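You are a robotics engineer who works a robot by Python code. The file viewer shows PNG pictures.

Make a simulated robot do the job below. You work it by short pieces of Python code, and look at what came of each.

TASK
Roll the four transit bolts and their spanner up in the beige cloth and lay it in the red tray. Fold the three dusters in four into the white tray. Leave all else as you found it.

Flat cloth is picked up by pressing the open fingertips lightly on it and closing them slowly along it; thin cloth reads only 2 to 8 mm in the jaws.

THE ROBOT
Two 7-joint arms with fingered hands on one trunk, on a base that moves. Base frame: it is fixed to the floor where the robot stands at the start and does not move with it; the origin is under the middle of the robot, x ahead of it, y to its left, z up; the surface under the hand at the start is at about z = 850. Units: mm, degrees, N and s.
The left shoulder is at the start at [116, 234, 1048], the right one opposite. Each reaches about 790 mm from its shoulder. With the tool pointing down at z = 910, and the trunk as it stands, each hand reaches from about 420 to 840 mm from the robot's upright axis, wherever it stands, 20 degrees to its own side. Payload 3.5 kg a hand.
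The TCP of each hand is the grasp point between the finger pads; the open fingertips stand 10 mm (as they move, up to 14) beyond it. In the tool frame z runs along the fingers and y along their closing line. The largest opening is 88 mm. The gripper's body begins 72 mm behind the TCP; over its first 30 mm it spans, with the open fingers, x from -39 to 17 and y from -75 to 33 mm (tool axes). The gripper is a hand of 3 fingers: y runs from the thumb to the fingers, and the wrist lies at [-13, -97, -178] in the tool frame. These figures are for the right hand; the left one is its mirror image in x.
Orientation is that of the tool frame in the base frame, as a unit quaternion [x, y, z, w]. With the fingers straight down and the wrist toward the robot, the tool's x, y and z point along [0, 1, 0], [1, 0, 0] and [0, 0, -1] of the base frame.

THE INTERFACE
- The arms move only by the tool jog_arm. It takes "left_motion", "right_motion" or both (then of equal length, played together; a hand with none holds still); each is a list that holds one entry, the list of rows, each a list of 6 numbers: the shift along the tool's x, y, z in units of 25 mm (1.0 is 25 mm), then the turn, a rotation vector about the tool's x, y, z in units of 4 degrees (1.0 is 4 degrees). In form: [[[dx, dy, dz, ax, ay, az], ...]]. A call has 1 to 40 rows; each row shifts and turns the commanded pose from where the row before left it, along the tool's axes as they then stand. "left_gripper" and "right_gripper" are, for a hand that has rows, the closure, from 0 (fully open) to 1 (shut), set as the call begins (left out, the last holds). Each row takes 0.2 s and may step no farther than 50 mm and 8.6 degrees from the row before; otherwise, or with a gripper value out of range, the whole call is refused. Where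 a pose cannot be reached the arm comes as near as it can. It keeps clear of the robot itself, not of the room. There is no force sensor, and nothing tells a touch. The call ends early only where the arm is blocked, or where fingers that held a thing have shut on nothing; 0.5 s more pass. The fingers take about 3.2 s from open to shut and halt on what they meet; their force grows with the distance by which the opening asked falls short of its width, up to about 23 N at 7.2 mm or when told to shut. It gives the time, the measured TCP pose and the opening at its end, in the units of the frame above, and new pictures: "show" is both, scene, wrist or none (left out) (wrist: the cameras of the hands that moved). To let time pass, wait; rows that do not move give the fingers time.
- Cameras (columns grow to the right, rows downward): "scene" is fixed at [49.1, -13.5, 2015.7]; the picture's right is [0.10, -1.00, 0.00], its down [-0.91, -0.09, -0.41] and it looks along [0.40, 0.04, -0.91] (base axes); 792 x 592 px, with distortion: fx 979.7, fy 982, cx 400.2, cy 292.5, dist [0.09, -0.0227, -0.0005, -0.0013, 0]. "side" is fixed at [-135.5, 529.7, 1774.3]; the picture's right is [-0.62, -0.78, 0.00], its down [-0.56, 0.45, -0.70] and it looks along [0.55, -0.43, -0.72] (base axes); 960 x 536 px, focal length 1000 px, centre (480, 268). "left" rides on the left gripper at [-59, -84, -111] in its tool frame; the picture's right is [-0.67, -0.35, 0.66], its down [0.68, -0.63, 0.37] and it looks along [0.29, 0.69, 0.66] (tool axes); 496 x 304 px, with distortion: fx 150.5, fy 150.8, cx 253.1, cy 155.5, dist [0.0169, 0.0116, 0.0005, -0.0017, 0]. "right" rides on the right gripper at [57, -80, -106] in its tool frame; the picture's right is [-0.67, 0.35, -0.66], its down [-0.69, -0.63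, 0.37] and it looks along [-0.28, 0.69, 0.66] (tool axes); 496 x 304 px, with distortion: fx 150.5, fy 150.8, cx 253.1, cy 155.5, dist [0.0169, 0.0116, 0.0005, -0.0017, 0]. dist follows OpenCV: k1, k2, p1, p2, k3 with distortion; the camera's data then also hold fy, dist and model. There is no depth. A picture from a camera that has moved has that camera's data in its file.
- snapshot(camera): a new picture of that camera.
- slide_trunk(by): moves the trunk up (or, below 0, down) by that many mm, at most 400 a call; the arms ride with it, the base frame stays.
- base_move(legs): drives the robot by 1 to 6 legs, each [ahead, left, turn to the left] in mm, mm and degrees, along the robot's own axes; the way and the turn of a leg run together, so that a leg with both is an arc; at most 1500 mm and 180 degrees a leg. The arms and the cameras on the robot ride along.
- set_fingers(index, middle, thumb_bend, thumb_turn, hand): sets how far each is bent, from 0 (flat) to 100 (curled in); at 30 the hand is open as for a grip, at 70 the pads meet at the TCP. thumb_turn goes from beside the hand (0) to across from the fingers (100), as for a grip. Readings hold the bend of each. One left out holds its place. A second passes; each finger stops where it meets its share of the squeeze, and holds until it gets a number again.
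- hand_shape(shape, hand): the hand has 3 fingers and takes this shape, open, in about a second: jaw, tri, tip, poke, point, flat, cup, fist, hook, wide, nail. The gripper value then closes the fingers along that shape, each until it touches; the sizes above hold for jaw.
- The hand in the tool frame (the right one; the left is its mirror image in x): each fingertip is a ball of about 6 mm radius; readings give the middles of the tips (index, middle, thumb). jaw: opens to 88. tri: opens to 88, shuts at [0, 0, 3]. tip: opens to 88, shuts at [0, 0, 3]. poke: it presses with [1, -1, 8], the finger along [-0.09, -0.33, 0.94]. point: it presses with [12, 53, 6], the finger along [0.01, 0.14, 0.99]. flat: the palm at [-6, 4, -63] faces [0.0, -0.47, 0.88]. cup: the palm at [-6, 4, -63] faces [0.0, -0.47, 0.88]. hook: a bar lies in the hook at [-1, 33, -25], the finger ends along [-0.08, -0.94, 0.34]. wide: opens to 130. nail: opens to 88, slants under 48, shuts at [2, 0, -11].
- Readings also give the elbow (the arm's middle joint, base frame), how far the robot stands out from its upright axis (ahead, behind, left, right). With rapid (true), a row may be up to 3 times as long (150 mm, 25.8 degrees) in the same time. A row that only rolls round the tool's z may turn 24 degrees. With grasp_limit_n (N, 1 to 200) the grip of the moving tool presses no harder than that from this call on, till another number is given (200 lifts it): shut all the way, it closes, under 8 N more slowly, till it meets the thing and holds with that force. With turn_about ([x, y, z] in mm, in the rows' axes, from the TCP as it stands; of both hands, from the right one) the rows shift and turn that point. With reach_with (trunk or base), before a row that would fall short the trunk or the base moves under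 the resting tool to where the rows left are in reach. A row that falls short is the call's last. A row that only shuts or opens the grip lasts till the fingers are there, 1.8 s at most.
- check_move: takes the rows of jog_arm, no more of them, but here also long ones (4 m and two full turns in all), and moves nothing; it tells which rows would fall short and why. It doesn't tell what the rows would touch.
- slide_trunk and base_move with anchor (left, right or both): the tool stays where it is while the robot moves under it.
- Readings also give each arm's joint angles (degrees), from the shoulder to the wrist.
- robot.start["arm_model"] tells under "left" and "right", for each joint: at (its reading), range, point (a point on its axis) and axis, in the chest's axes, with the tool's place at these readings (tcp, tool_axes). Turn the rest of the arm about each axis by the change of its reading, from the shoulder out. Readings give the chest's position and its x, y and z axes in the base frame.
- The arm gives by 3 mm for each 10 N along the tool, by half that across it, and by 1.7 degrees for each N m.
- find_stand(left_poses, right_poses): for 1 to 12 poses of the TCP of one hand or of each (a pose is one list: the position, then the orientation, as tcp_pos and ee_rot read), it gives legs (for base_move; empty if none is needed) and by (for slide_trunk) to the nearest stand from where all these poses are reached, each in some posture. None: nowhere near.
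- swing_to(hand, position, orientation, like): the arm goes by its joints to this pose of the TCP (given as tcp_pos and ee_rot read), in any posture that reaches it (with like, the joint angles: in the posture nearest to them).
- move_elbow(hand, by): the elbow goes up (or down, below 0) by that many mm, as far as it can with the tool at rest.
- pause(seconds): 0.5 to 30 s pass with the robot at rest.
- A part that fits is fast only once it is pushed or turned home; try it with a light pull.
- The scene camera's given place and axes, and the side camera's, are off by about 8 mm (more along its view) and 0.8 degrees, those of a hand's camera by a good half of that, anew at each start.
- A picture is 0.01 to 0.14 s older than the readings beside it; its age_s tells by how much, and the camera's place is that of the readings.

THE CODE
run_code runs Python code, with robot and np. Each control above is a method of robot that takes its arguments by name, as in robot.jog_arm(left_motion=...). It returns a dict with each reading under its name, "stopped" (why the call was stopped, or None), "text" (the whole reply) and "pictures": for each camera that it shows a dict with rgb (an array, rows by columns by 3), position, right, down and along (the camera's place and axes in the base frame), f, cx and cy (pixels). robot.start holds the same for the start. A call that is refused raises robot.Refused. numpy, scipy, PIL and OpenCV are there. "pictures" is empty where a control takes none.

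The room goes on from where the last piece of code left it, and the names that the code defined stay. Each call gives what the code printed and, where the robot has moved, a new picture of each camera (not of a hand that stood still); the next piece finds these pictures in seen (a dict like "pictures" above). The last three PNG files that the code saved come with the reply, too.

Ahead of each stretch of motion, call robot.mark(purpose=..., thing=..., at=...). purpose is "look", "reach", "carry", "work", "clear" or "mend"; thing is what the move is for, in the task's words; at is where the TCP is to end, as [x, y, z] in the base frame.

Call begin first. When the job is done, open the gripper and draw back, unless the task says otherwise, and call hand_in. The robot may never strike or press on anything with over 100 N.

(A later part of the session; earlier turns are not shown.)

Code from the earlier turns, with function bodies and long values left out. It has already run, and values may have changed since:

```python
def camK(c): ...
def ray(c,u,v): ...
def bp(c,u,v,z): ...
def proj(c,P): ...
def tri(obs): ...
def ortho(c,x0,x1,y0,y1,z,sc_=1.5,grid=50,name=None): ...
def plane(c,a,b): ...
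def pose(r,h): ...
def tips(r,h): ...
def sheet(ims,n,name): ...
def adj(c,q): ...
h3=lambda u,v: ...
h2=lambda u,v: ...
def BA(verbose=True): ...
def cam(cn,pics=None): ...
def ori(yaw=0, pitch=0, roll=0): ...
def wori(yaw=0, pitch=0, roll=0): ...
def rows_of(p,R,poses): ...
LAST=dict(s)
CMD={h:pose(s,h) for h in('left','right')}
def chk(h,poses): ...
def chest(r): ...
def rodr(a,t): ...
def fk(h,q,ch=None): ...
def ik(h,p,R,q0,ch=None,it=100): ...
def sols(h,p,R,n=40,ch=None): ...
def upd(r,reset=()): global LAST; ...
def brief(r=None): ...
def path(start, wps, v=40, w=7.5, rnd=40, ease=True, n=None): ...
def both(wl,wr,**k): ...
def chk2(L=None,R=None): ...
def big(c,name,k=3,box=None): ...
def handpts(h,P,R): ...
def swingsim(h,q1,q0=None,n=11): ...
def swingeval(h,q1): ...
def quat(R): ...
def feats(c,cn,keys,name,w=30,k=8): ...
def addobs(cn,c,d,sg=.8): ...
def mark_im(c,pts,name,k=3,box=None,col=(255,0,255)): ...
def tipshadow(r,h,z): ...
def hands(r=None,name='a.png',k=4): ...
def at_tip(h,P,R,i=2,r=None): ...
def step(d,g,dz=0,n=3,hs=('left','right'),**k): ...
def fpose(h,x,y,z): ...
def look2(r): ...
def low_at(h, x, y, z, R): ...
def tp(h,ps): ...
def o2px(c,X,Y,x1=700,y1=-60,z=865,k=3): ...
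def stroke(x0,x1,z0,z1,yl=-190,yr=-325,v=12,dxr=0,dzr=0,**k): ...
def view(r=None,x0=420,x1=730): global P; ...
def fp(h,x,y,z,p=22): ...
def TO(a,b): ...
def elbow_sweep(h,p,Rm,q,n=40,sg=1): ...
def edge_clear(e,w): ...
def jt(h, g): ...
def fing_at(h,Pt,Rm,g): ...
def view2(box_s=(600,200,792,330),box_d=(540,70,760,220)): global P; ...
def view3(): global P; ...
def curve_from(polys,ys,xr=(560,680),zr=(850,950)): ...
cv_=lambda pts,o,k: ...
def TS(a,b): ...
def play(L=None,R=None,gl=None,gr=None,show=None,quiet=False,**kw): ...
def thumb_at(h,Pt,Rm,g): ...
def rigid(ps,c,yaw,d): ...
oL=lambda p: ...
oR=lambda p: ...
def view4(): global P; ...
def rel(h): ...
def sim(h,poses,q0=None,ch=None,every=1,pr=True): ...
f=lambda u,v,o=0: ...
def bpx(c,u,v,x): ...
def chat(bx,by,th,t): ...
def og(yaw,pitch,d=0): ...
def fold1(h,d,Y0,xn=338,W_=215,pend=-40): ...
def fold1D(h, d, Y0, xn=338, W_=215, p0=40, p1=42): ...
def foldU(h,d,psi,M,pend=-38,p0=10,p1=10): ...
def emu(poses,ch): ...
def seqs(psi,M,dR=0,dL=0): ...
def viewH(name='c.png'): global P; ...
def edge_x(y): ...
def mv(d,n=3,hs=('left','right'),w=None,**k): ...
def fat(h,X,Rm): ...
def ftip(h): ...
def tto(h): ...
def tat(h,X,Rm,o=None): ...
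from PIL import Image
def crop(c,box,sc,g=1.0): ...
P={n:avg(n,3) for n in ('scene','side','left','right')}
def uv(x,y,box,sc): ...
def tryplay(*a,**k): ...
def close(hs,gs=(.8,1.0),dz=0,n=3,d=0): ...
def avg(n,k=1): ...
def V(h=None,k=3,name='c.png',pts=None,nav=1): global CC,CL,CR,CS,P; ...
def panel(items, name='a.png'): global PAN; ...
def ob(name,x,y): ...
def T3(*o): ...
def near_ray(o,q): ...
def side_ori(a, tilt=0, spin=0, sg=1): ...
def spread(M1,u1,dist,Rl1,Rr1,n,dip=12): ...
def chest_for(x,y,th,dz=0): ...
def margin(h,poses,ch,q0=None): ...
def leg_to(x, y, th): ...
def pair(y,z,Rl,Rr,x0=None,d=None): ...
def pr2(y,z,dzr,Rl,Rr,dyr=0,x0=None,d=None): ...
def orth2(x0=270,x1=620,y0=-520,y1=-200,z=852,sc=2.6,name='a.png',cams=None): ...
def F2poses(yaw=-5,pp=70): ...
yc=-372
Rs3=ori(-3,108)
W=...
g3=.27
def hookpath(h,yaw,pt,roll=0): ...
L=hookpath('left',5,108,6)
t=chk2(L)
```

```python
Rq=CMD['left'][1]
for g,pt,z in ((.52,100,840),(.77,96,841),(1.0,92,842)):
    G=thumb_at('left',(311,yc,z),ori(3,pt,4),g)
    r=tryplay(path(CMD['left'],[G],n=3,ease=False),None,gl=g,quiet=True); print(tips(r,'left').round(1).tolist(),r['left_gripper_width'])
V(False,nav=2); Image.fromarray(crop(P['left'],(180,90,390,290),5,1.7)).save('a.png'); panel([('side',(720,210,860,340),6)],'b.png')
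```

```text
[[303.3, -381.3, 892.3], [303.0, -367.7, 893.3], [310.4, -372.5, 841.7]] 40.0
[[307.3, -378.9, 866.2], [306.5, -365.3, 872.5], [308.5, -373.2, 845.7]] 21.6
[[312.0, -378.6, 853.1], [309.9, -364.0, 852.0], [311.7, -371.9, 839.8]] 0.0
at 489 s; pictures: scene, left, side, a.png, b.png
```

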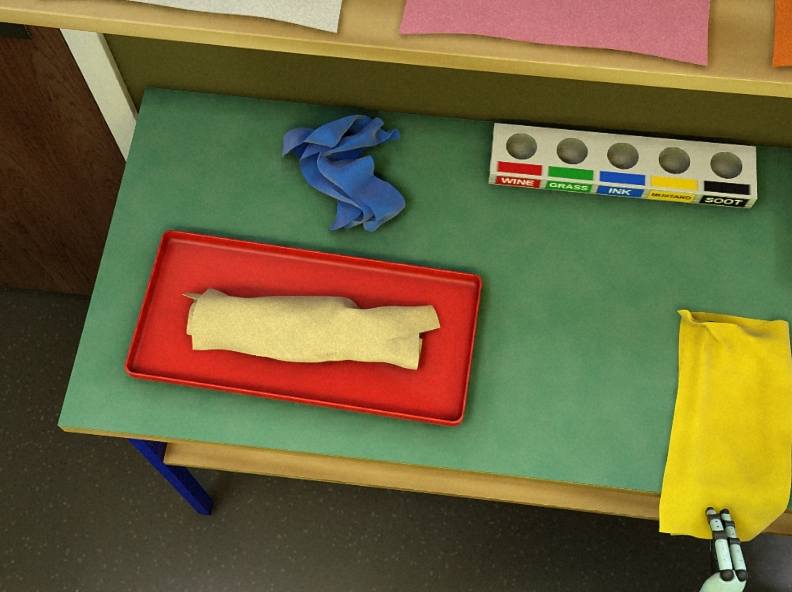

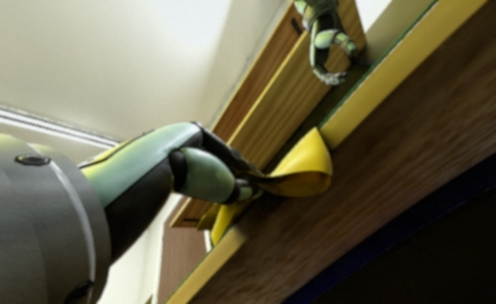

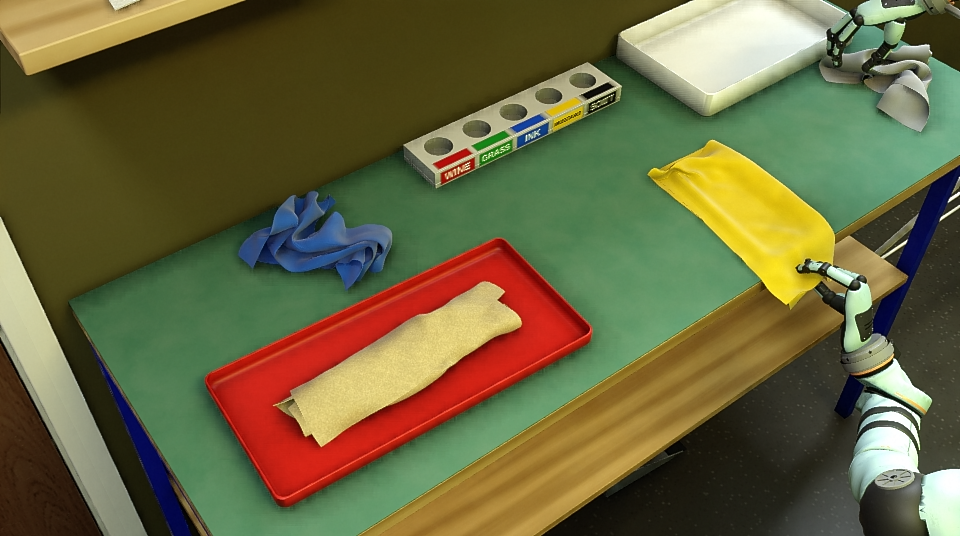

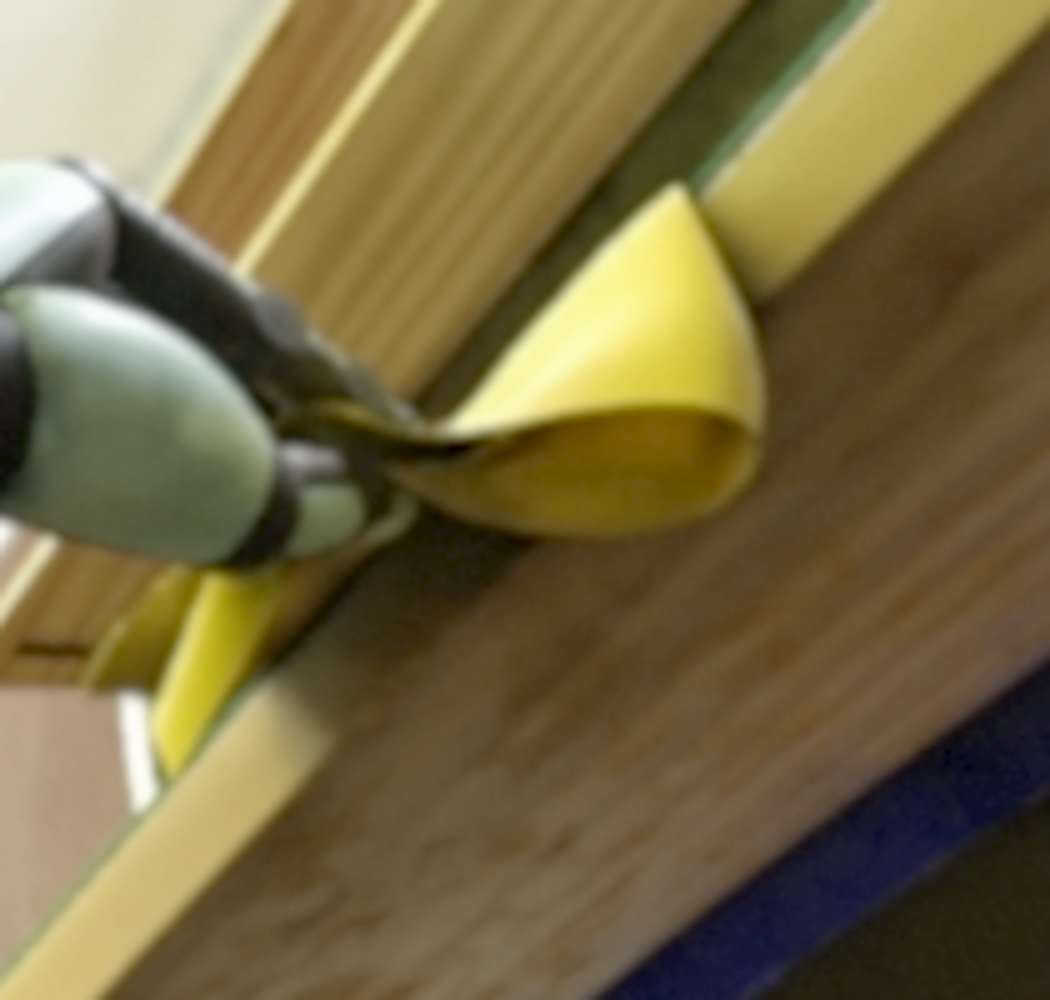

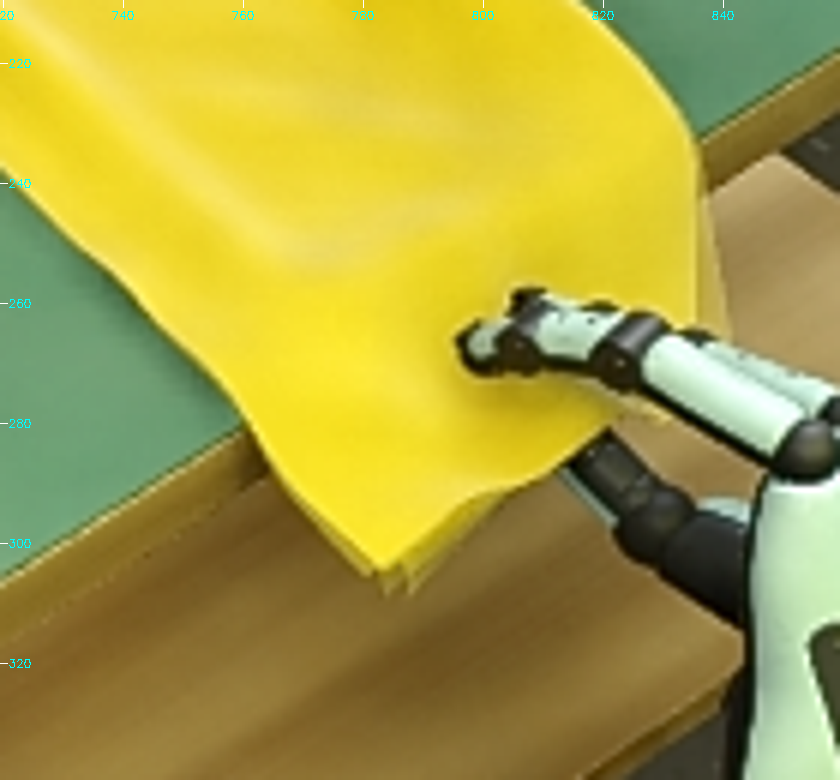

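```python
L=path(CMD['left'],[((285,-369,895),ori(0,68)),((248,-366,962),ori(-3,38))],v=20,w=6)
t=chk2(L); print(len(L),t[:300])
if 'every row' in t:
    robot.mark(purpose='work',thing='second fold of the yellow duster',at=[412,-380,868])
    r=tryplay(L,None); print(r['left_fingertips'])
    V(None,name='c.png'); orth2(250,520,-500,-240,z=854,sc=3.2); panel([('side',(690,130,930,350),5)],'b.png')
```

```text
11 every row is in reach
t 491.3 stopped None base [-161.1, -551.4, 34.6] chest [-115.3, -522.7, 1043.8]
  left [ 247.8 -366.2  962.2] err [-0.2 -0.2  0.2] 0.4 w 0.0 q [98, 42, -72, 138, 43, -96, 116] el [-4.0, -64.0, 1046.0]
  right [ 449.3 -588.2  999.9] err [-0.7  1.8 -0.1] 0.4 w 29.1 q [95, 122, -70, 126, 109, -52, 38] el [206.0, -928.0, 1152.0]
[[-6.0, 0.8, 2.6], [10.3, 1.2, 5.5], [1.6, -7.2, 2.7]]
at 491 s; pictures: scene, left, side, c.png, a.png, b.png
```

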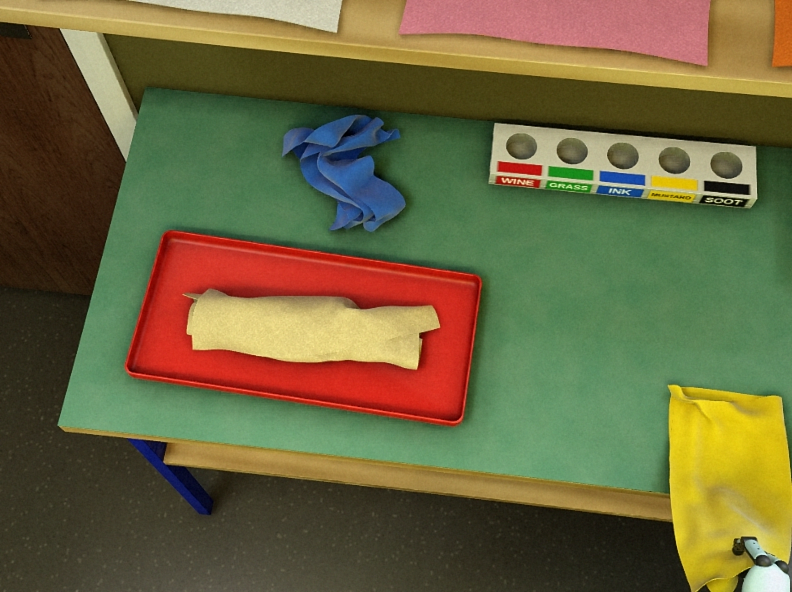

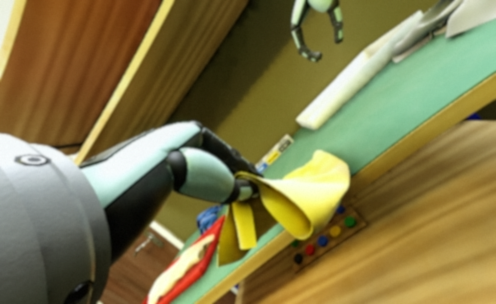

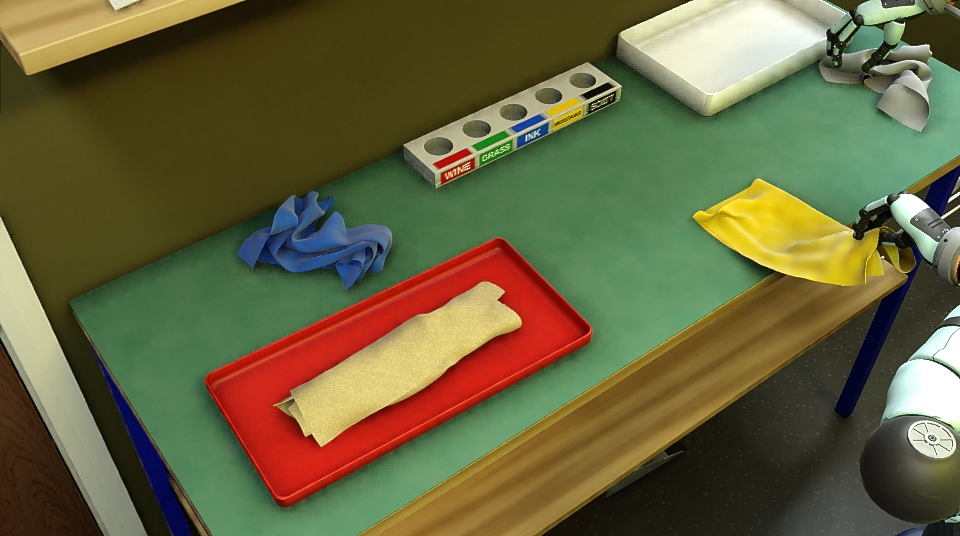

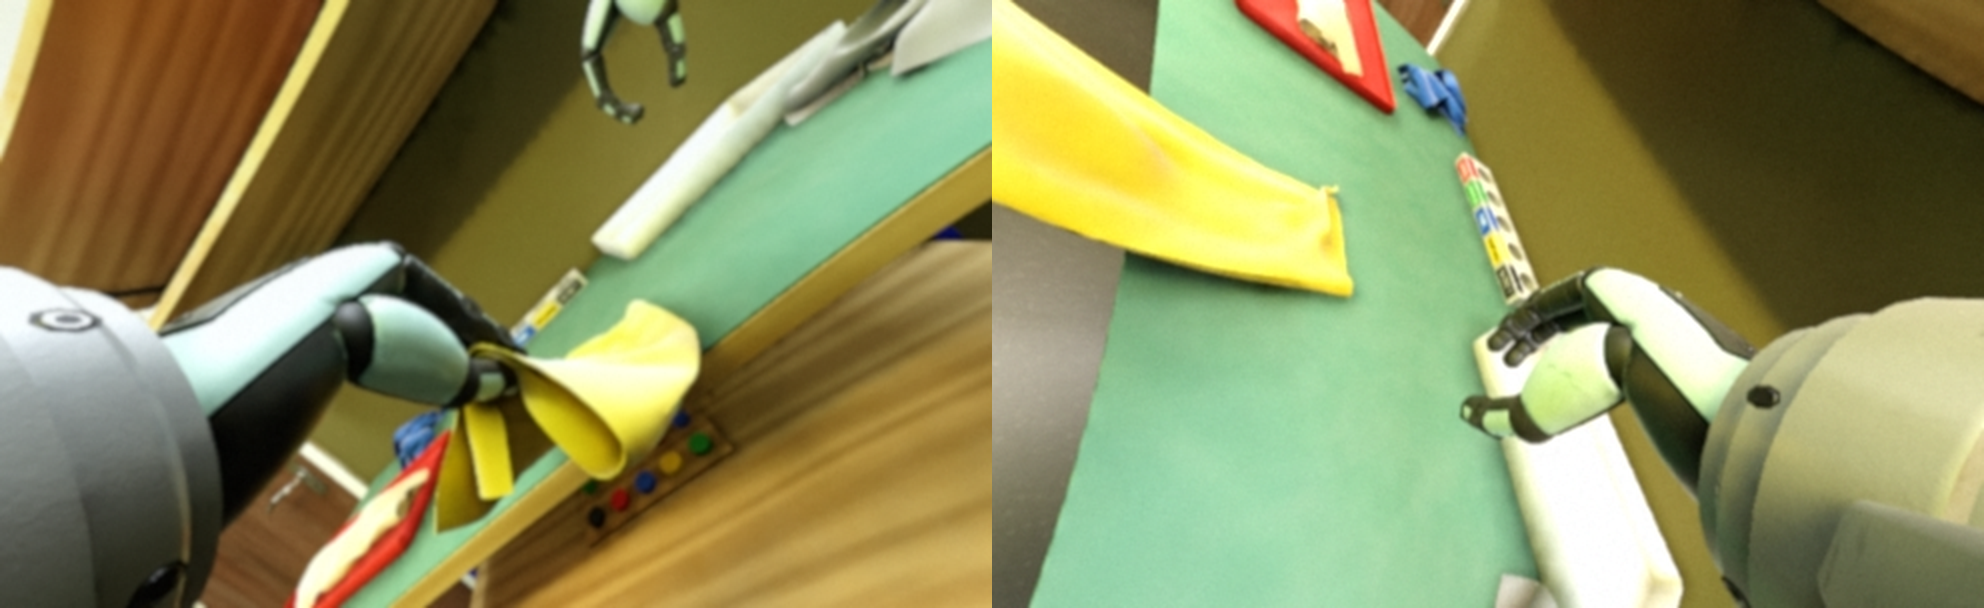

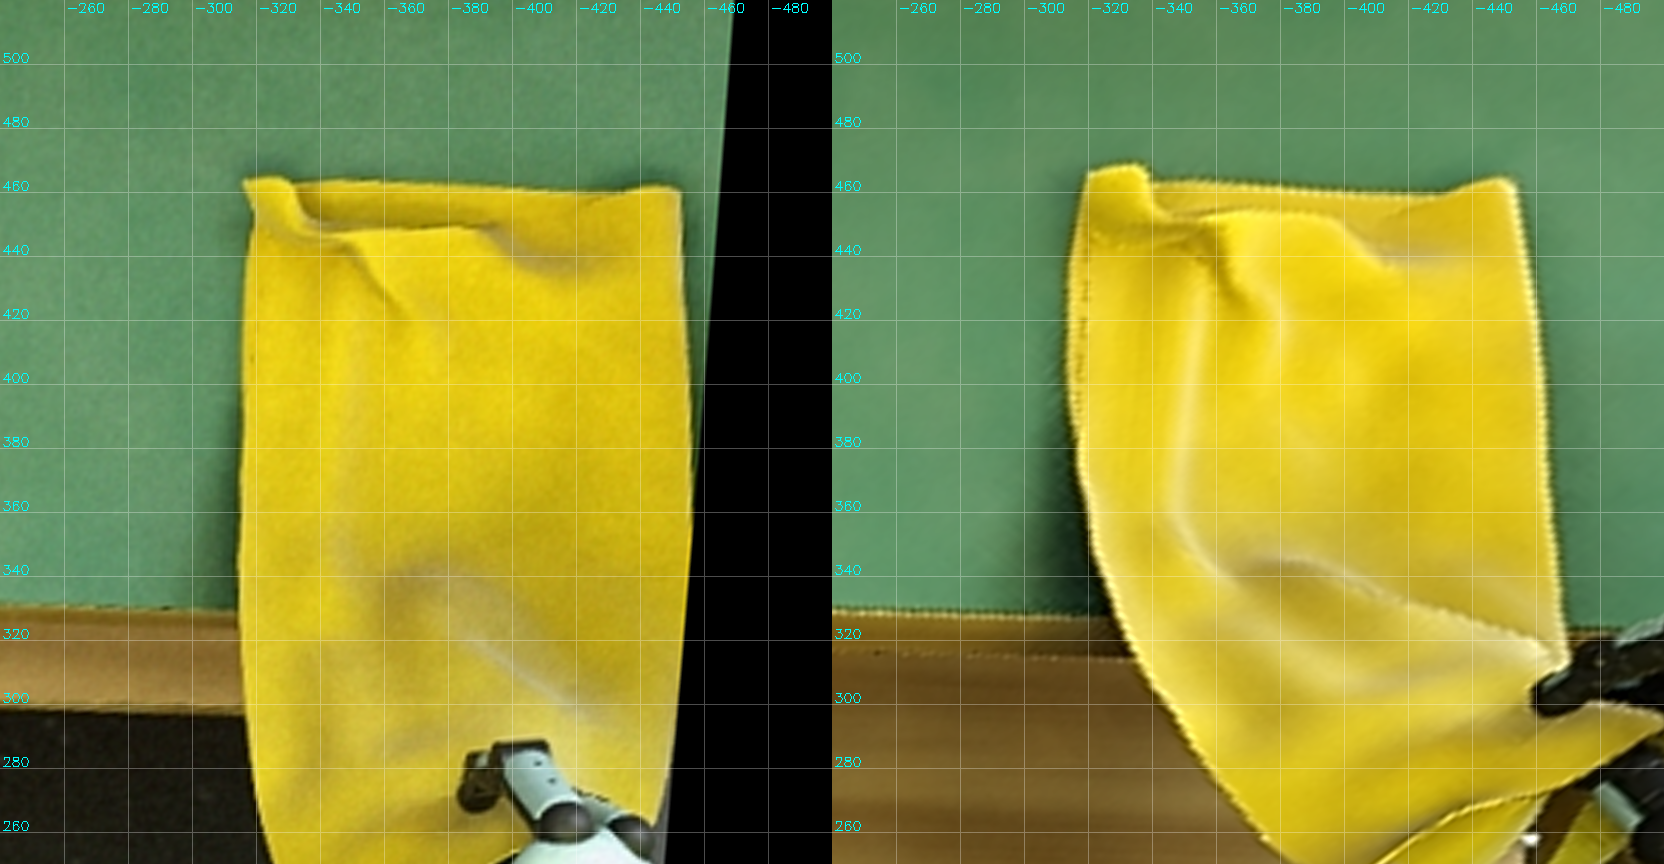

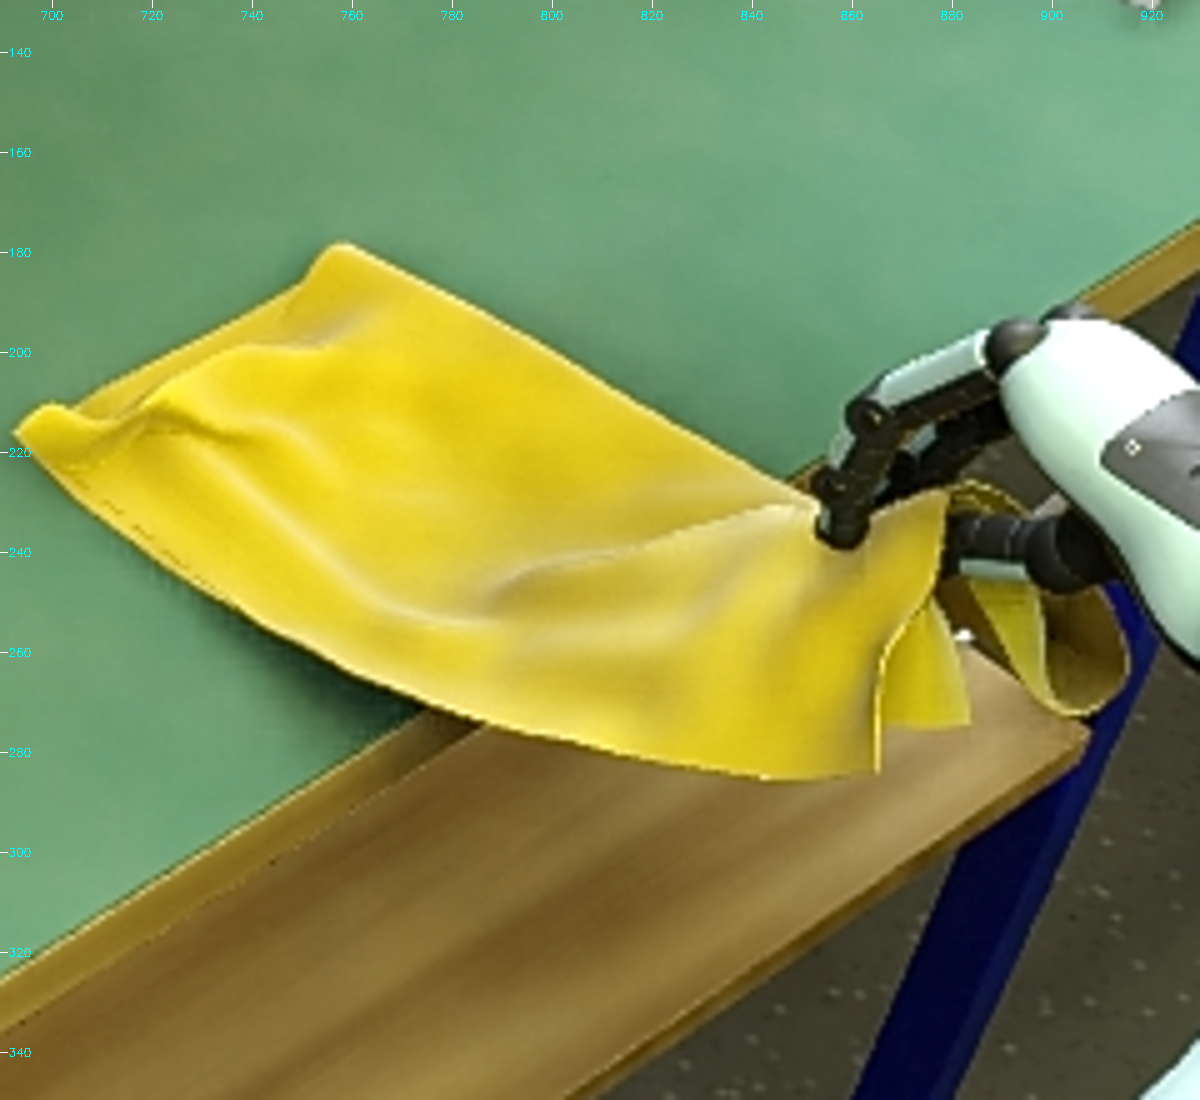

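```python
L=path(CMD['left'],[((224,-370,964),ori(-2,33)),((275,-373,990),ori(0,15)),((350,-377,968),ori(0,-3)),((398,-378,912),ori(0,-18))],v=20,w=6,rnd=14)
t=chk2(L); print(len(L),t[:300])
if 'every row' in t:
    r=tryplay(L,None); print(r['left_fingertips'])
    V(None,name='c.png'); orth2(250,520,-500,-240,z=854,sc=3.2,cams=(CC,CL)); panel([('side',(690,130,930,350),4),('right',(0,0,230,200),4)],'b.png')
```

```text
14 every row is in reach
t 495.2 stopped None base [-161.1, -551.4, 34.6] chest [-114.3, -523.3, 1043.7]
  left [ 398.  -378.2  912.2] err [ 0.  -0.2  0.2] 0.1 w 0.0 q [115, 5, -66, 47, 108, -97, 61] el [98.0, -244.0, 1080.0]
  right [ 449.4 -588.3  999.9] err [-0.6  1.7 -0.1] 0.4 w 29.1 q [95, 122, -70, 126, 109, -52, 39] el [206.0, -928.0, 1152.0]
[[-6.0, 0.8, 2.6], [10.3, 1.2, 5.5], [2.1, -6.6, 2.3]]
at 495 s; pictures: scene, left, side, c.png, a.png, b.png
```

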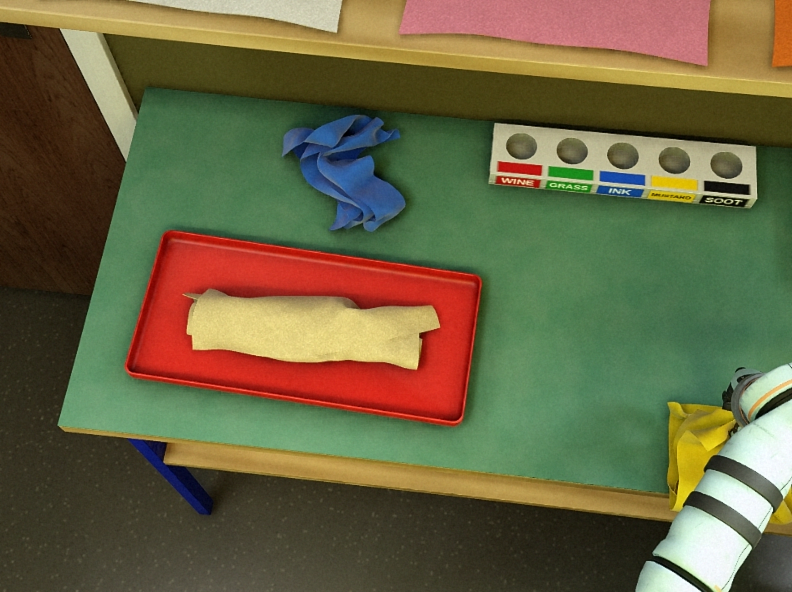

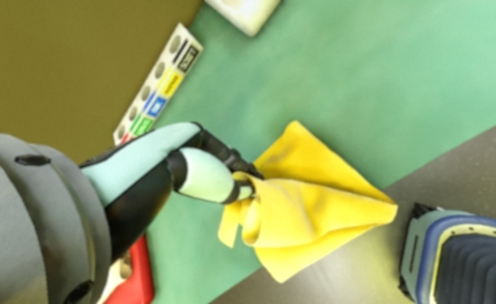

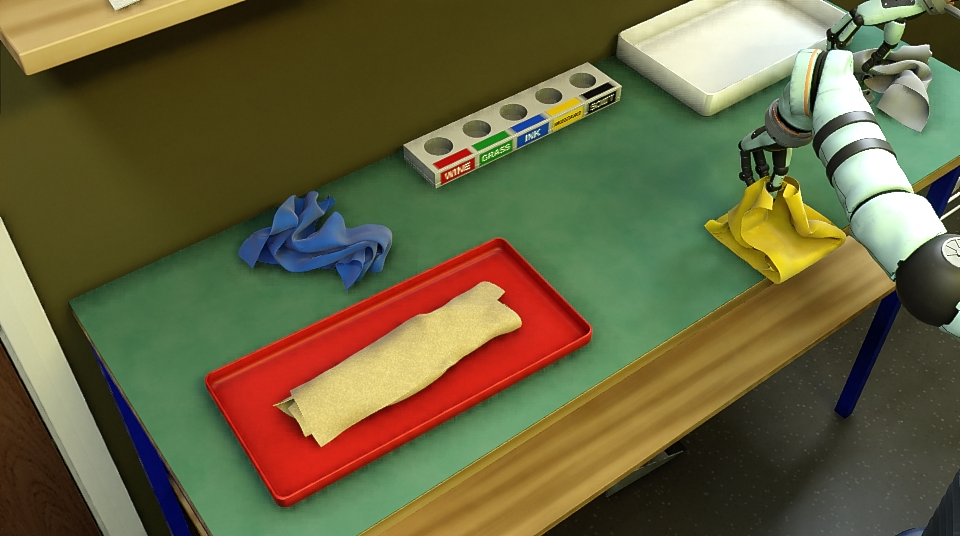

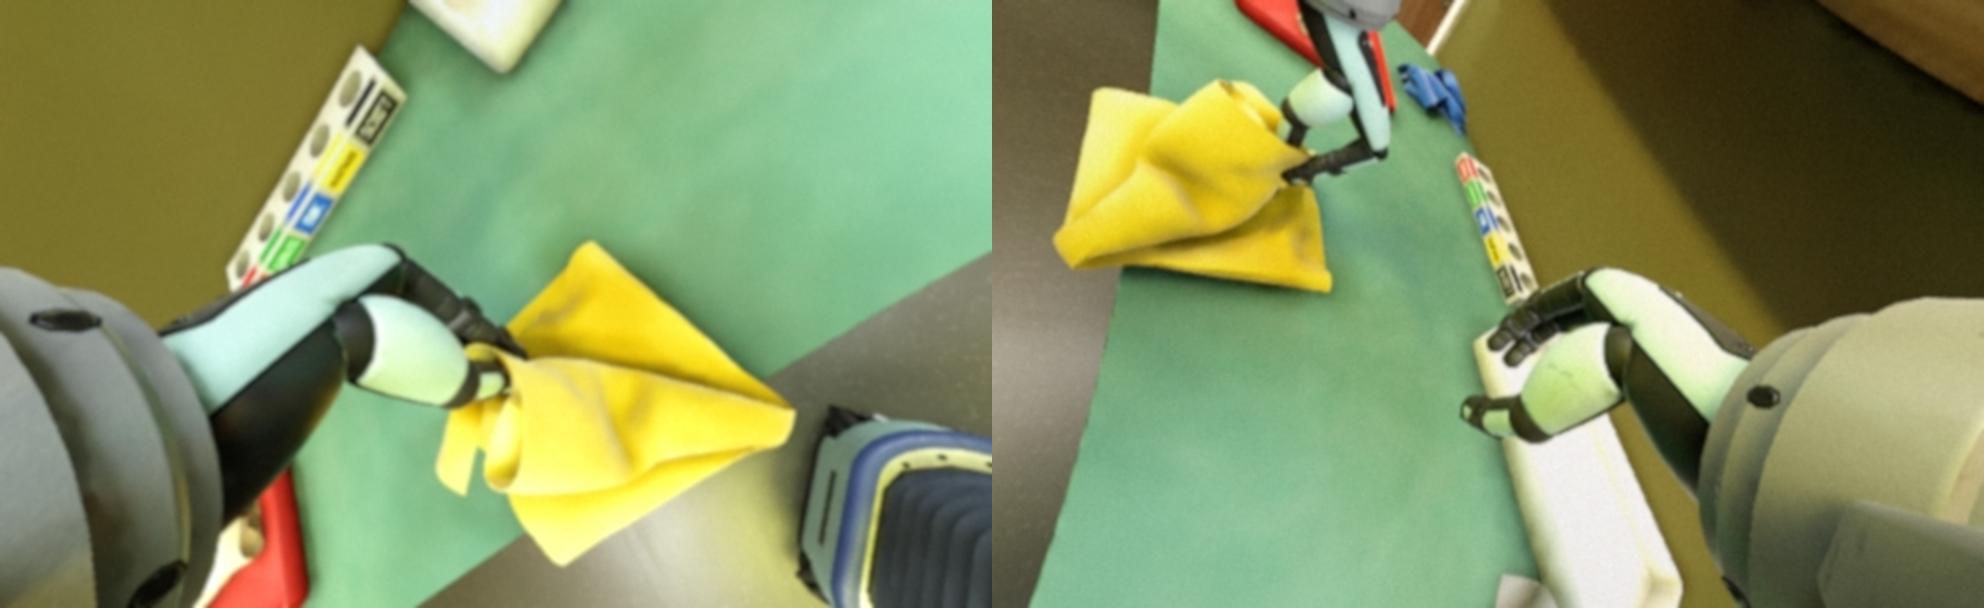

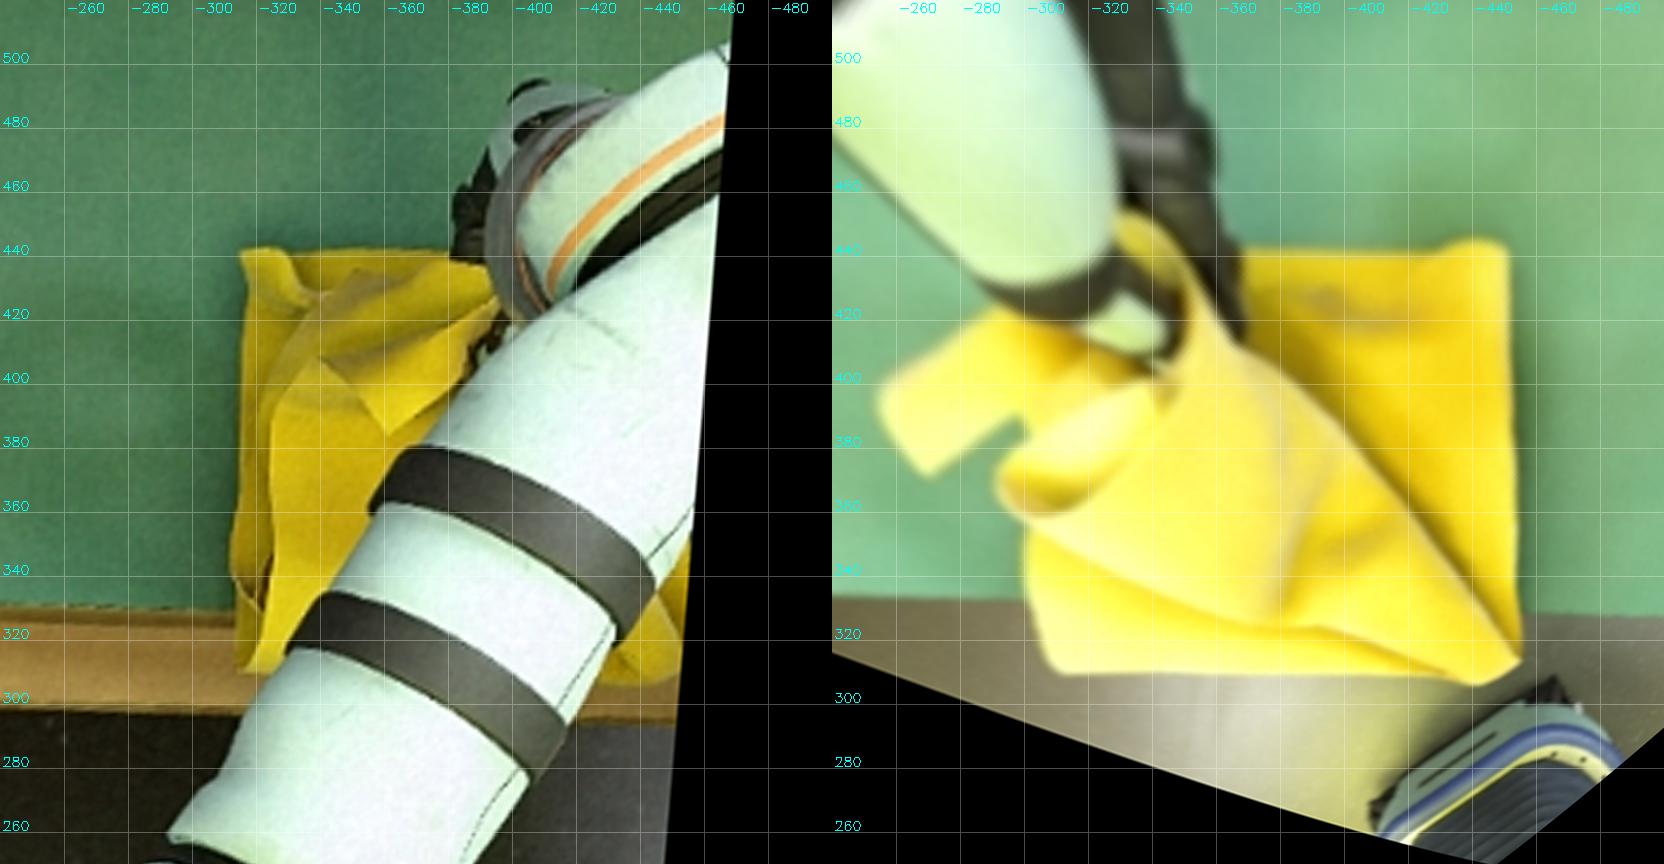

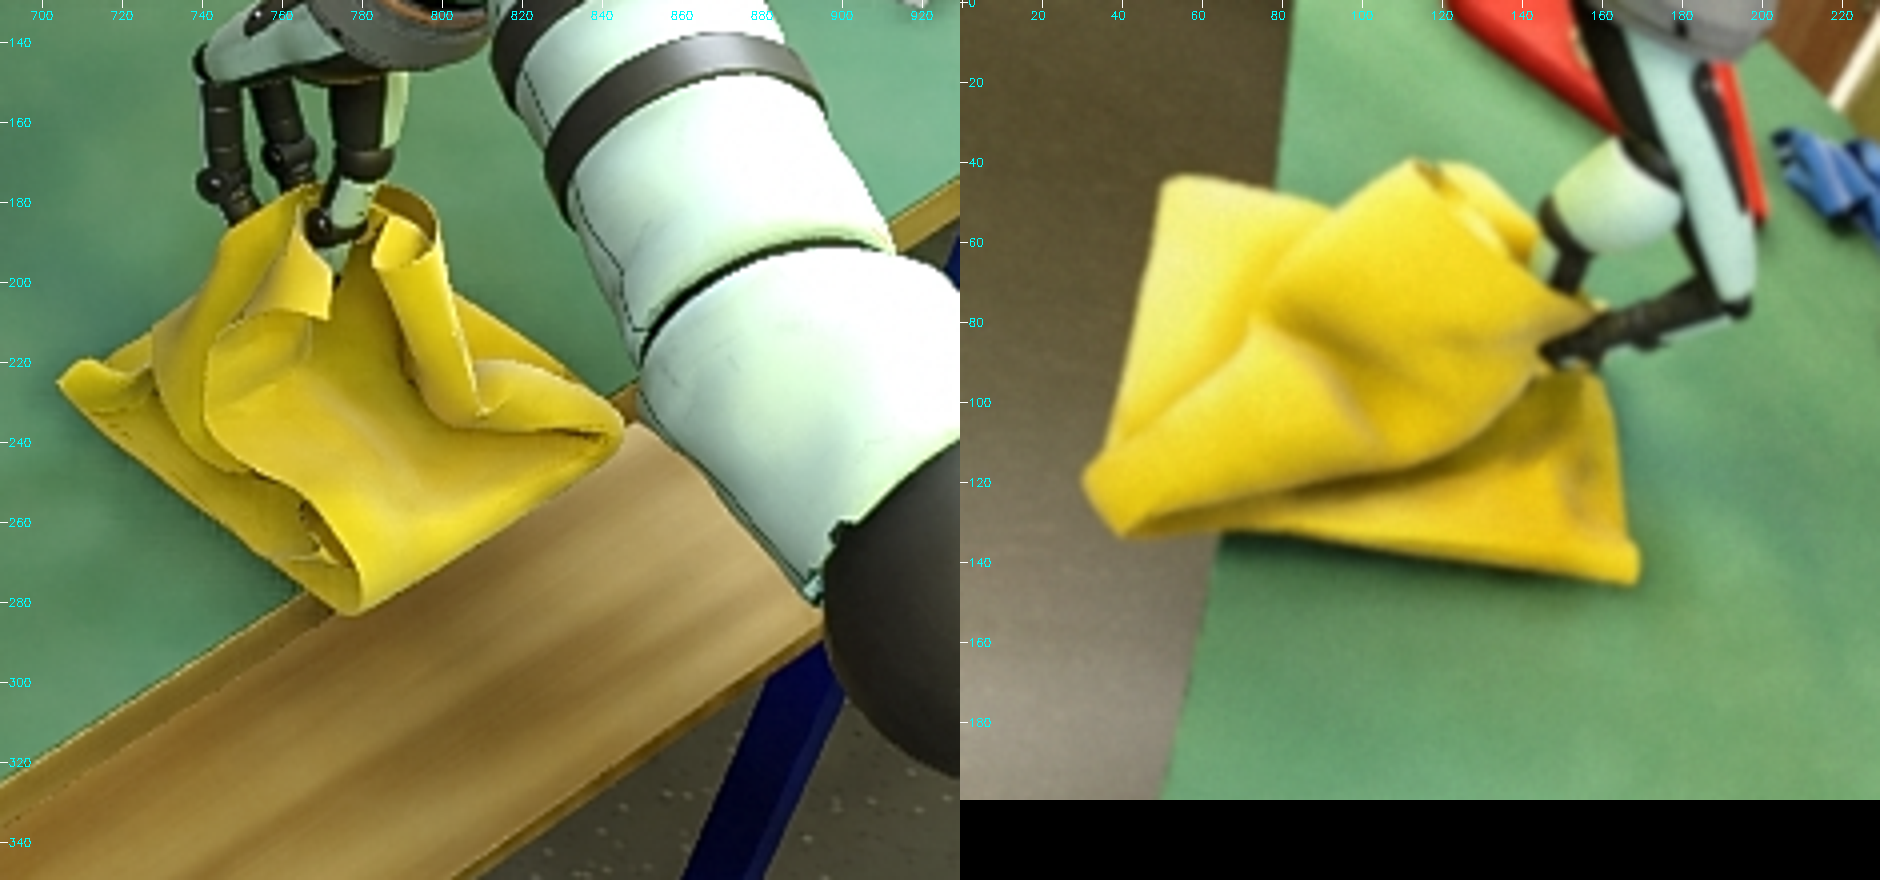

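```python
for pt in (-30,-26,-22):
    L=path(CMD['left'],[((410,-379,885),ori(0,pt)),((416,-380,868),ori(0,pt))],v=12,w=4,rnd=8)
    t=chk2(L); print(pt,len(L),t[:200])
    if 'every row' in t: break
if 'every row' in t:
    r=tryplay(L,None); print(r['left_fingertips'])
    V(None,name='c.png'); panel([('side',(690,150,880,320),5),('right',(0,10,230,200),4)],'b.png')
```

```text
-30 6 left hand would fall short: row 2, 3, 4, 5, 6 (row 2: the arm would meet the robot's body; short by 7.0 mm and 3.0 degrees; no clear posture reaches the last pose from here; it does with the base 71.0
-26 6 left hand would fall short: row 2, 3, 4, 5, 6 (row 2: the arm would meet the robot's body; short by 5.0 mm and 1.0 degrees; no clear posture reaches the last pose from here; it does with the base 100.
-22 6 left hand would fall short: row 3, 4, 5 (row 3: the arm would meet the robot's body; short by 8.0 mm and 1.0 degrees; no clear posture reaches the last pose from here; it does with the base 100.0 mm a
at 495 s; pictures: scene, side
```

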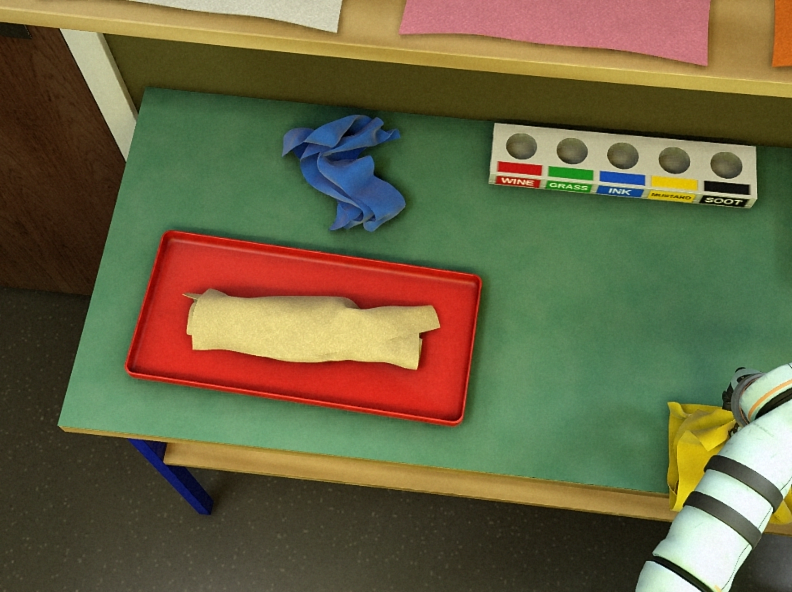

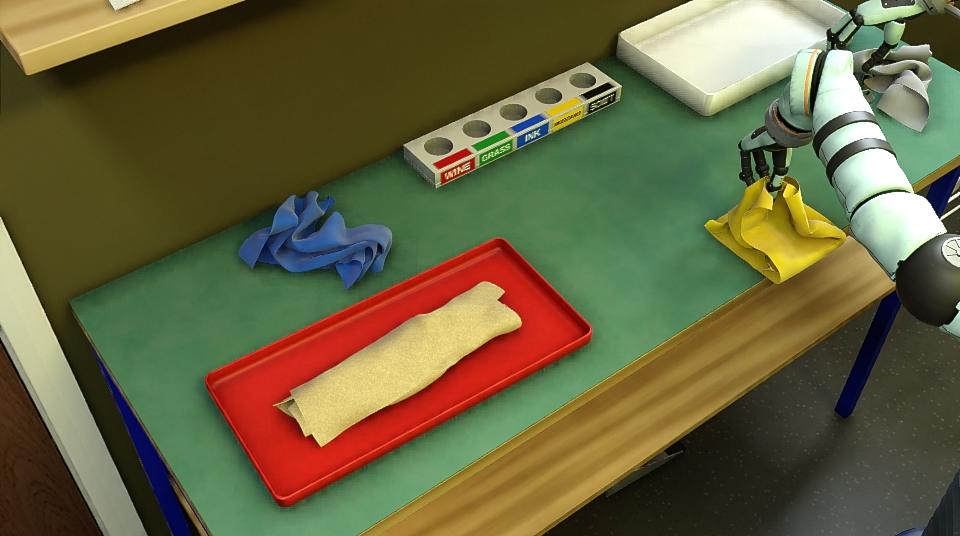

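```python
lg=leg_to(-185,-490,3); print(lg)
r=robot.base_move(legs=[lg],anchor='both'); upd(r,reset=('left','right')); brief()
for pt in (-42,-36,-30,-22):
    L=path(CMD['left'],[((410,-379,888),ori(0,pt)),((416,-380,870),ori(0,pt))],v=12,w=5,rnd=8)
    t=chk2(L); print(pt,len(L),t[:200])
    if 'every row' in t: break
if 'every row' in t:
    r=tryplay(L,None); print(r['left_fingertips'])
    V(None,name='c.png'); panel([('side',(690,150,880,320),5),('right',(0,10,230,200),4)],'b.png')
```

```text
[-2.8740919509279226, 66.6681678170092, -31.6]
t 500.3 stopped None base [-185.8, -490.9, 3.5] chest [-128.6, -488.8, 1043.7]
  left [ 396.5 -375.2  912.1] err [0. 0. 0.] 0.0 w 0.0 q [105, 50, -72, 90, 112, -101, 92] el [189.0, -128.0, 1095.0]
  right [ 449.4 -584.7 1000.5] err [0. 0. 0.] 0.0 w 29.1 q [105, 69, -69, 96, 110, -60, 29] el [177.0, -897.0, 1118.0]
-42 8 every row is in reach
t 502.5 stopped None base [-185.8, -491.0, 3.5] chest [-128.8, -489.4, 1043.8]
  left [ 416.6 -381.2  870.7] err [ 0.6 -1.2  0.7] 0.3 w 0.0 q [105, 32, -75, 51, 134, -116, 77] el [216.0, -213.0, 1067.0]
  right [ 449.1 -585.3 1000.5] err [-0.3 -0.6  0. ] 0.2 w 29.1 q [105, 69, -69, 96, 110, -60, 29] el [177.0, -897.0, 1118.0]
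[[-6.0, 0.8, 2.6], [10.3, 1.2, 5.5], [2.1, -6.6, 2.3]]
at 503 s; pictures: scene, right, left, side, c.png, b.png
```

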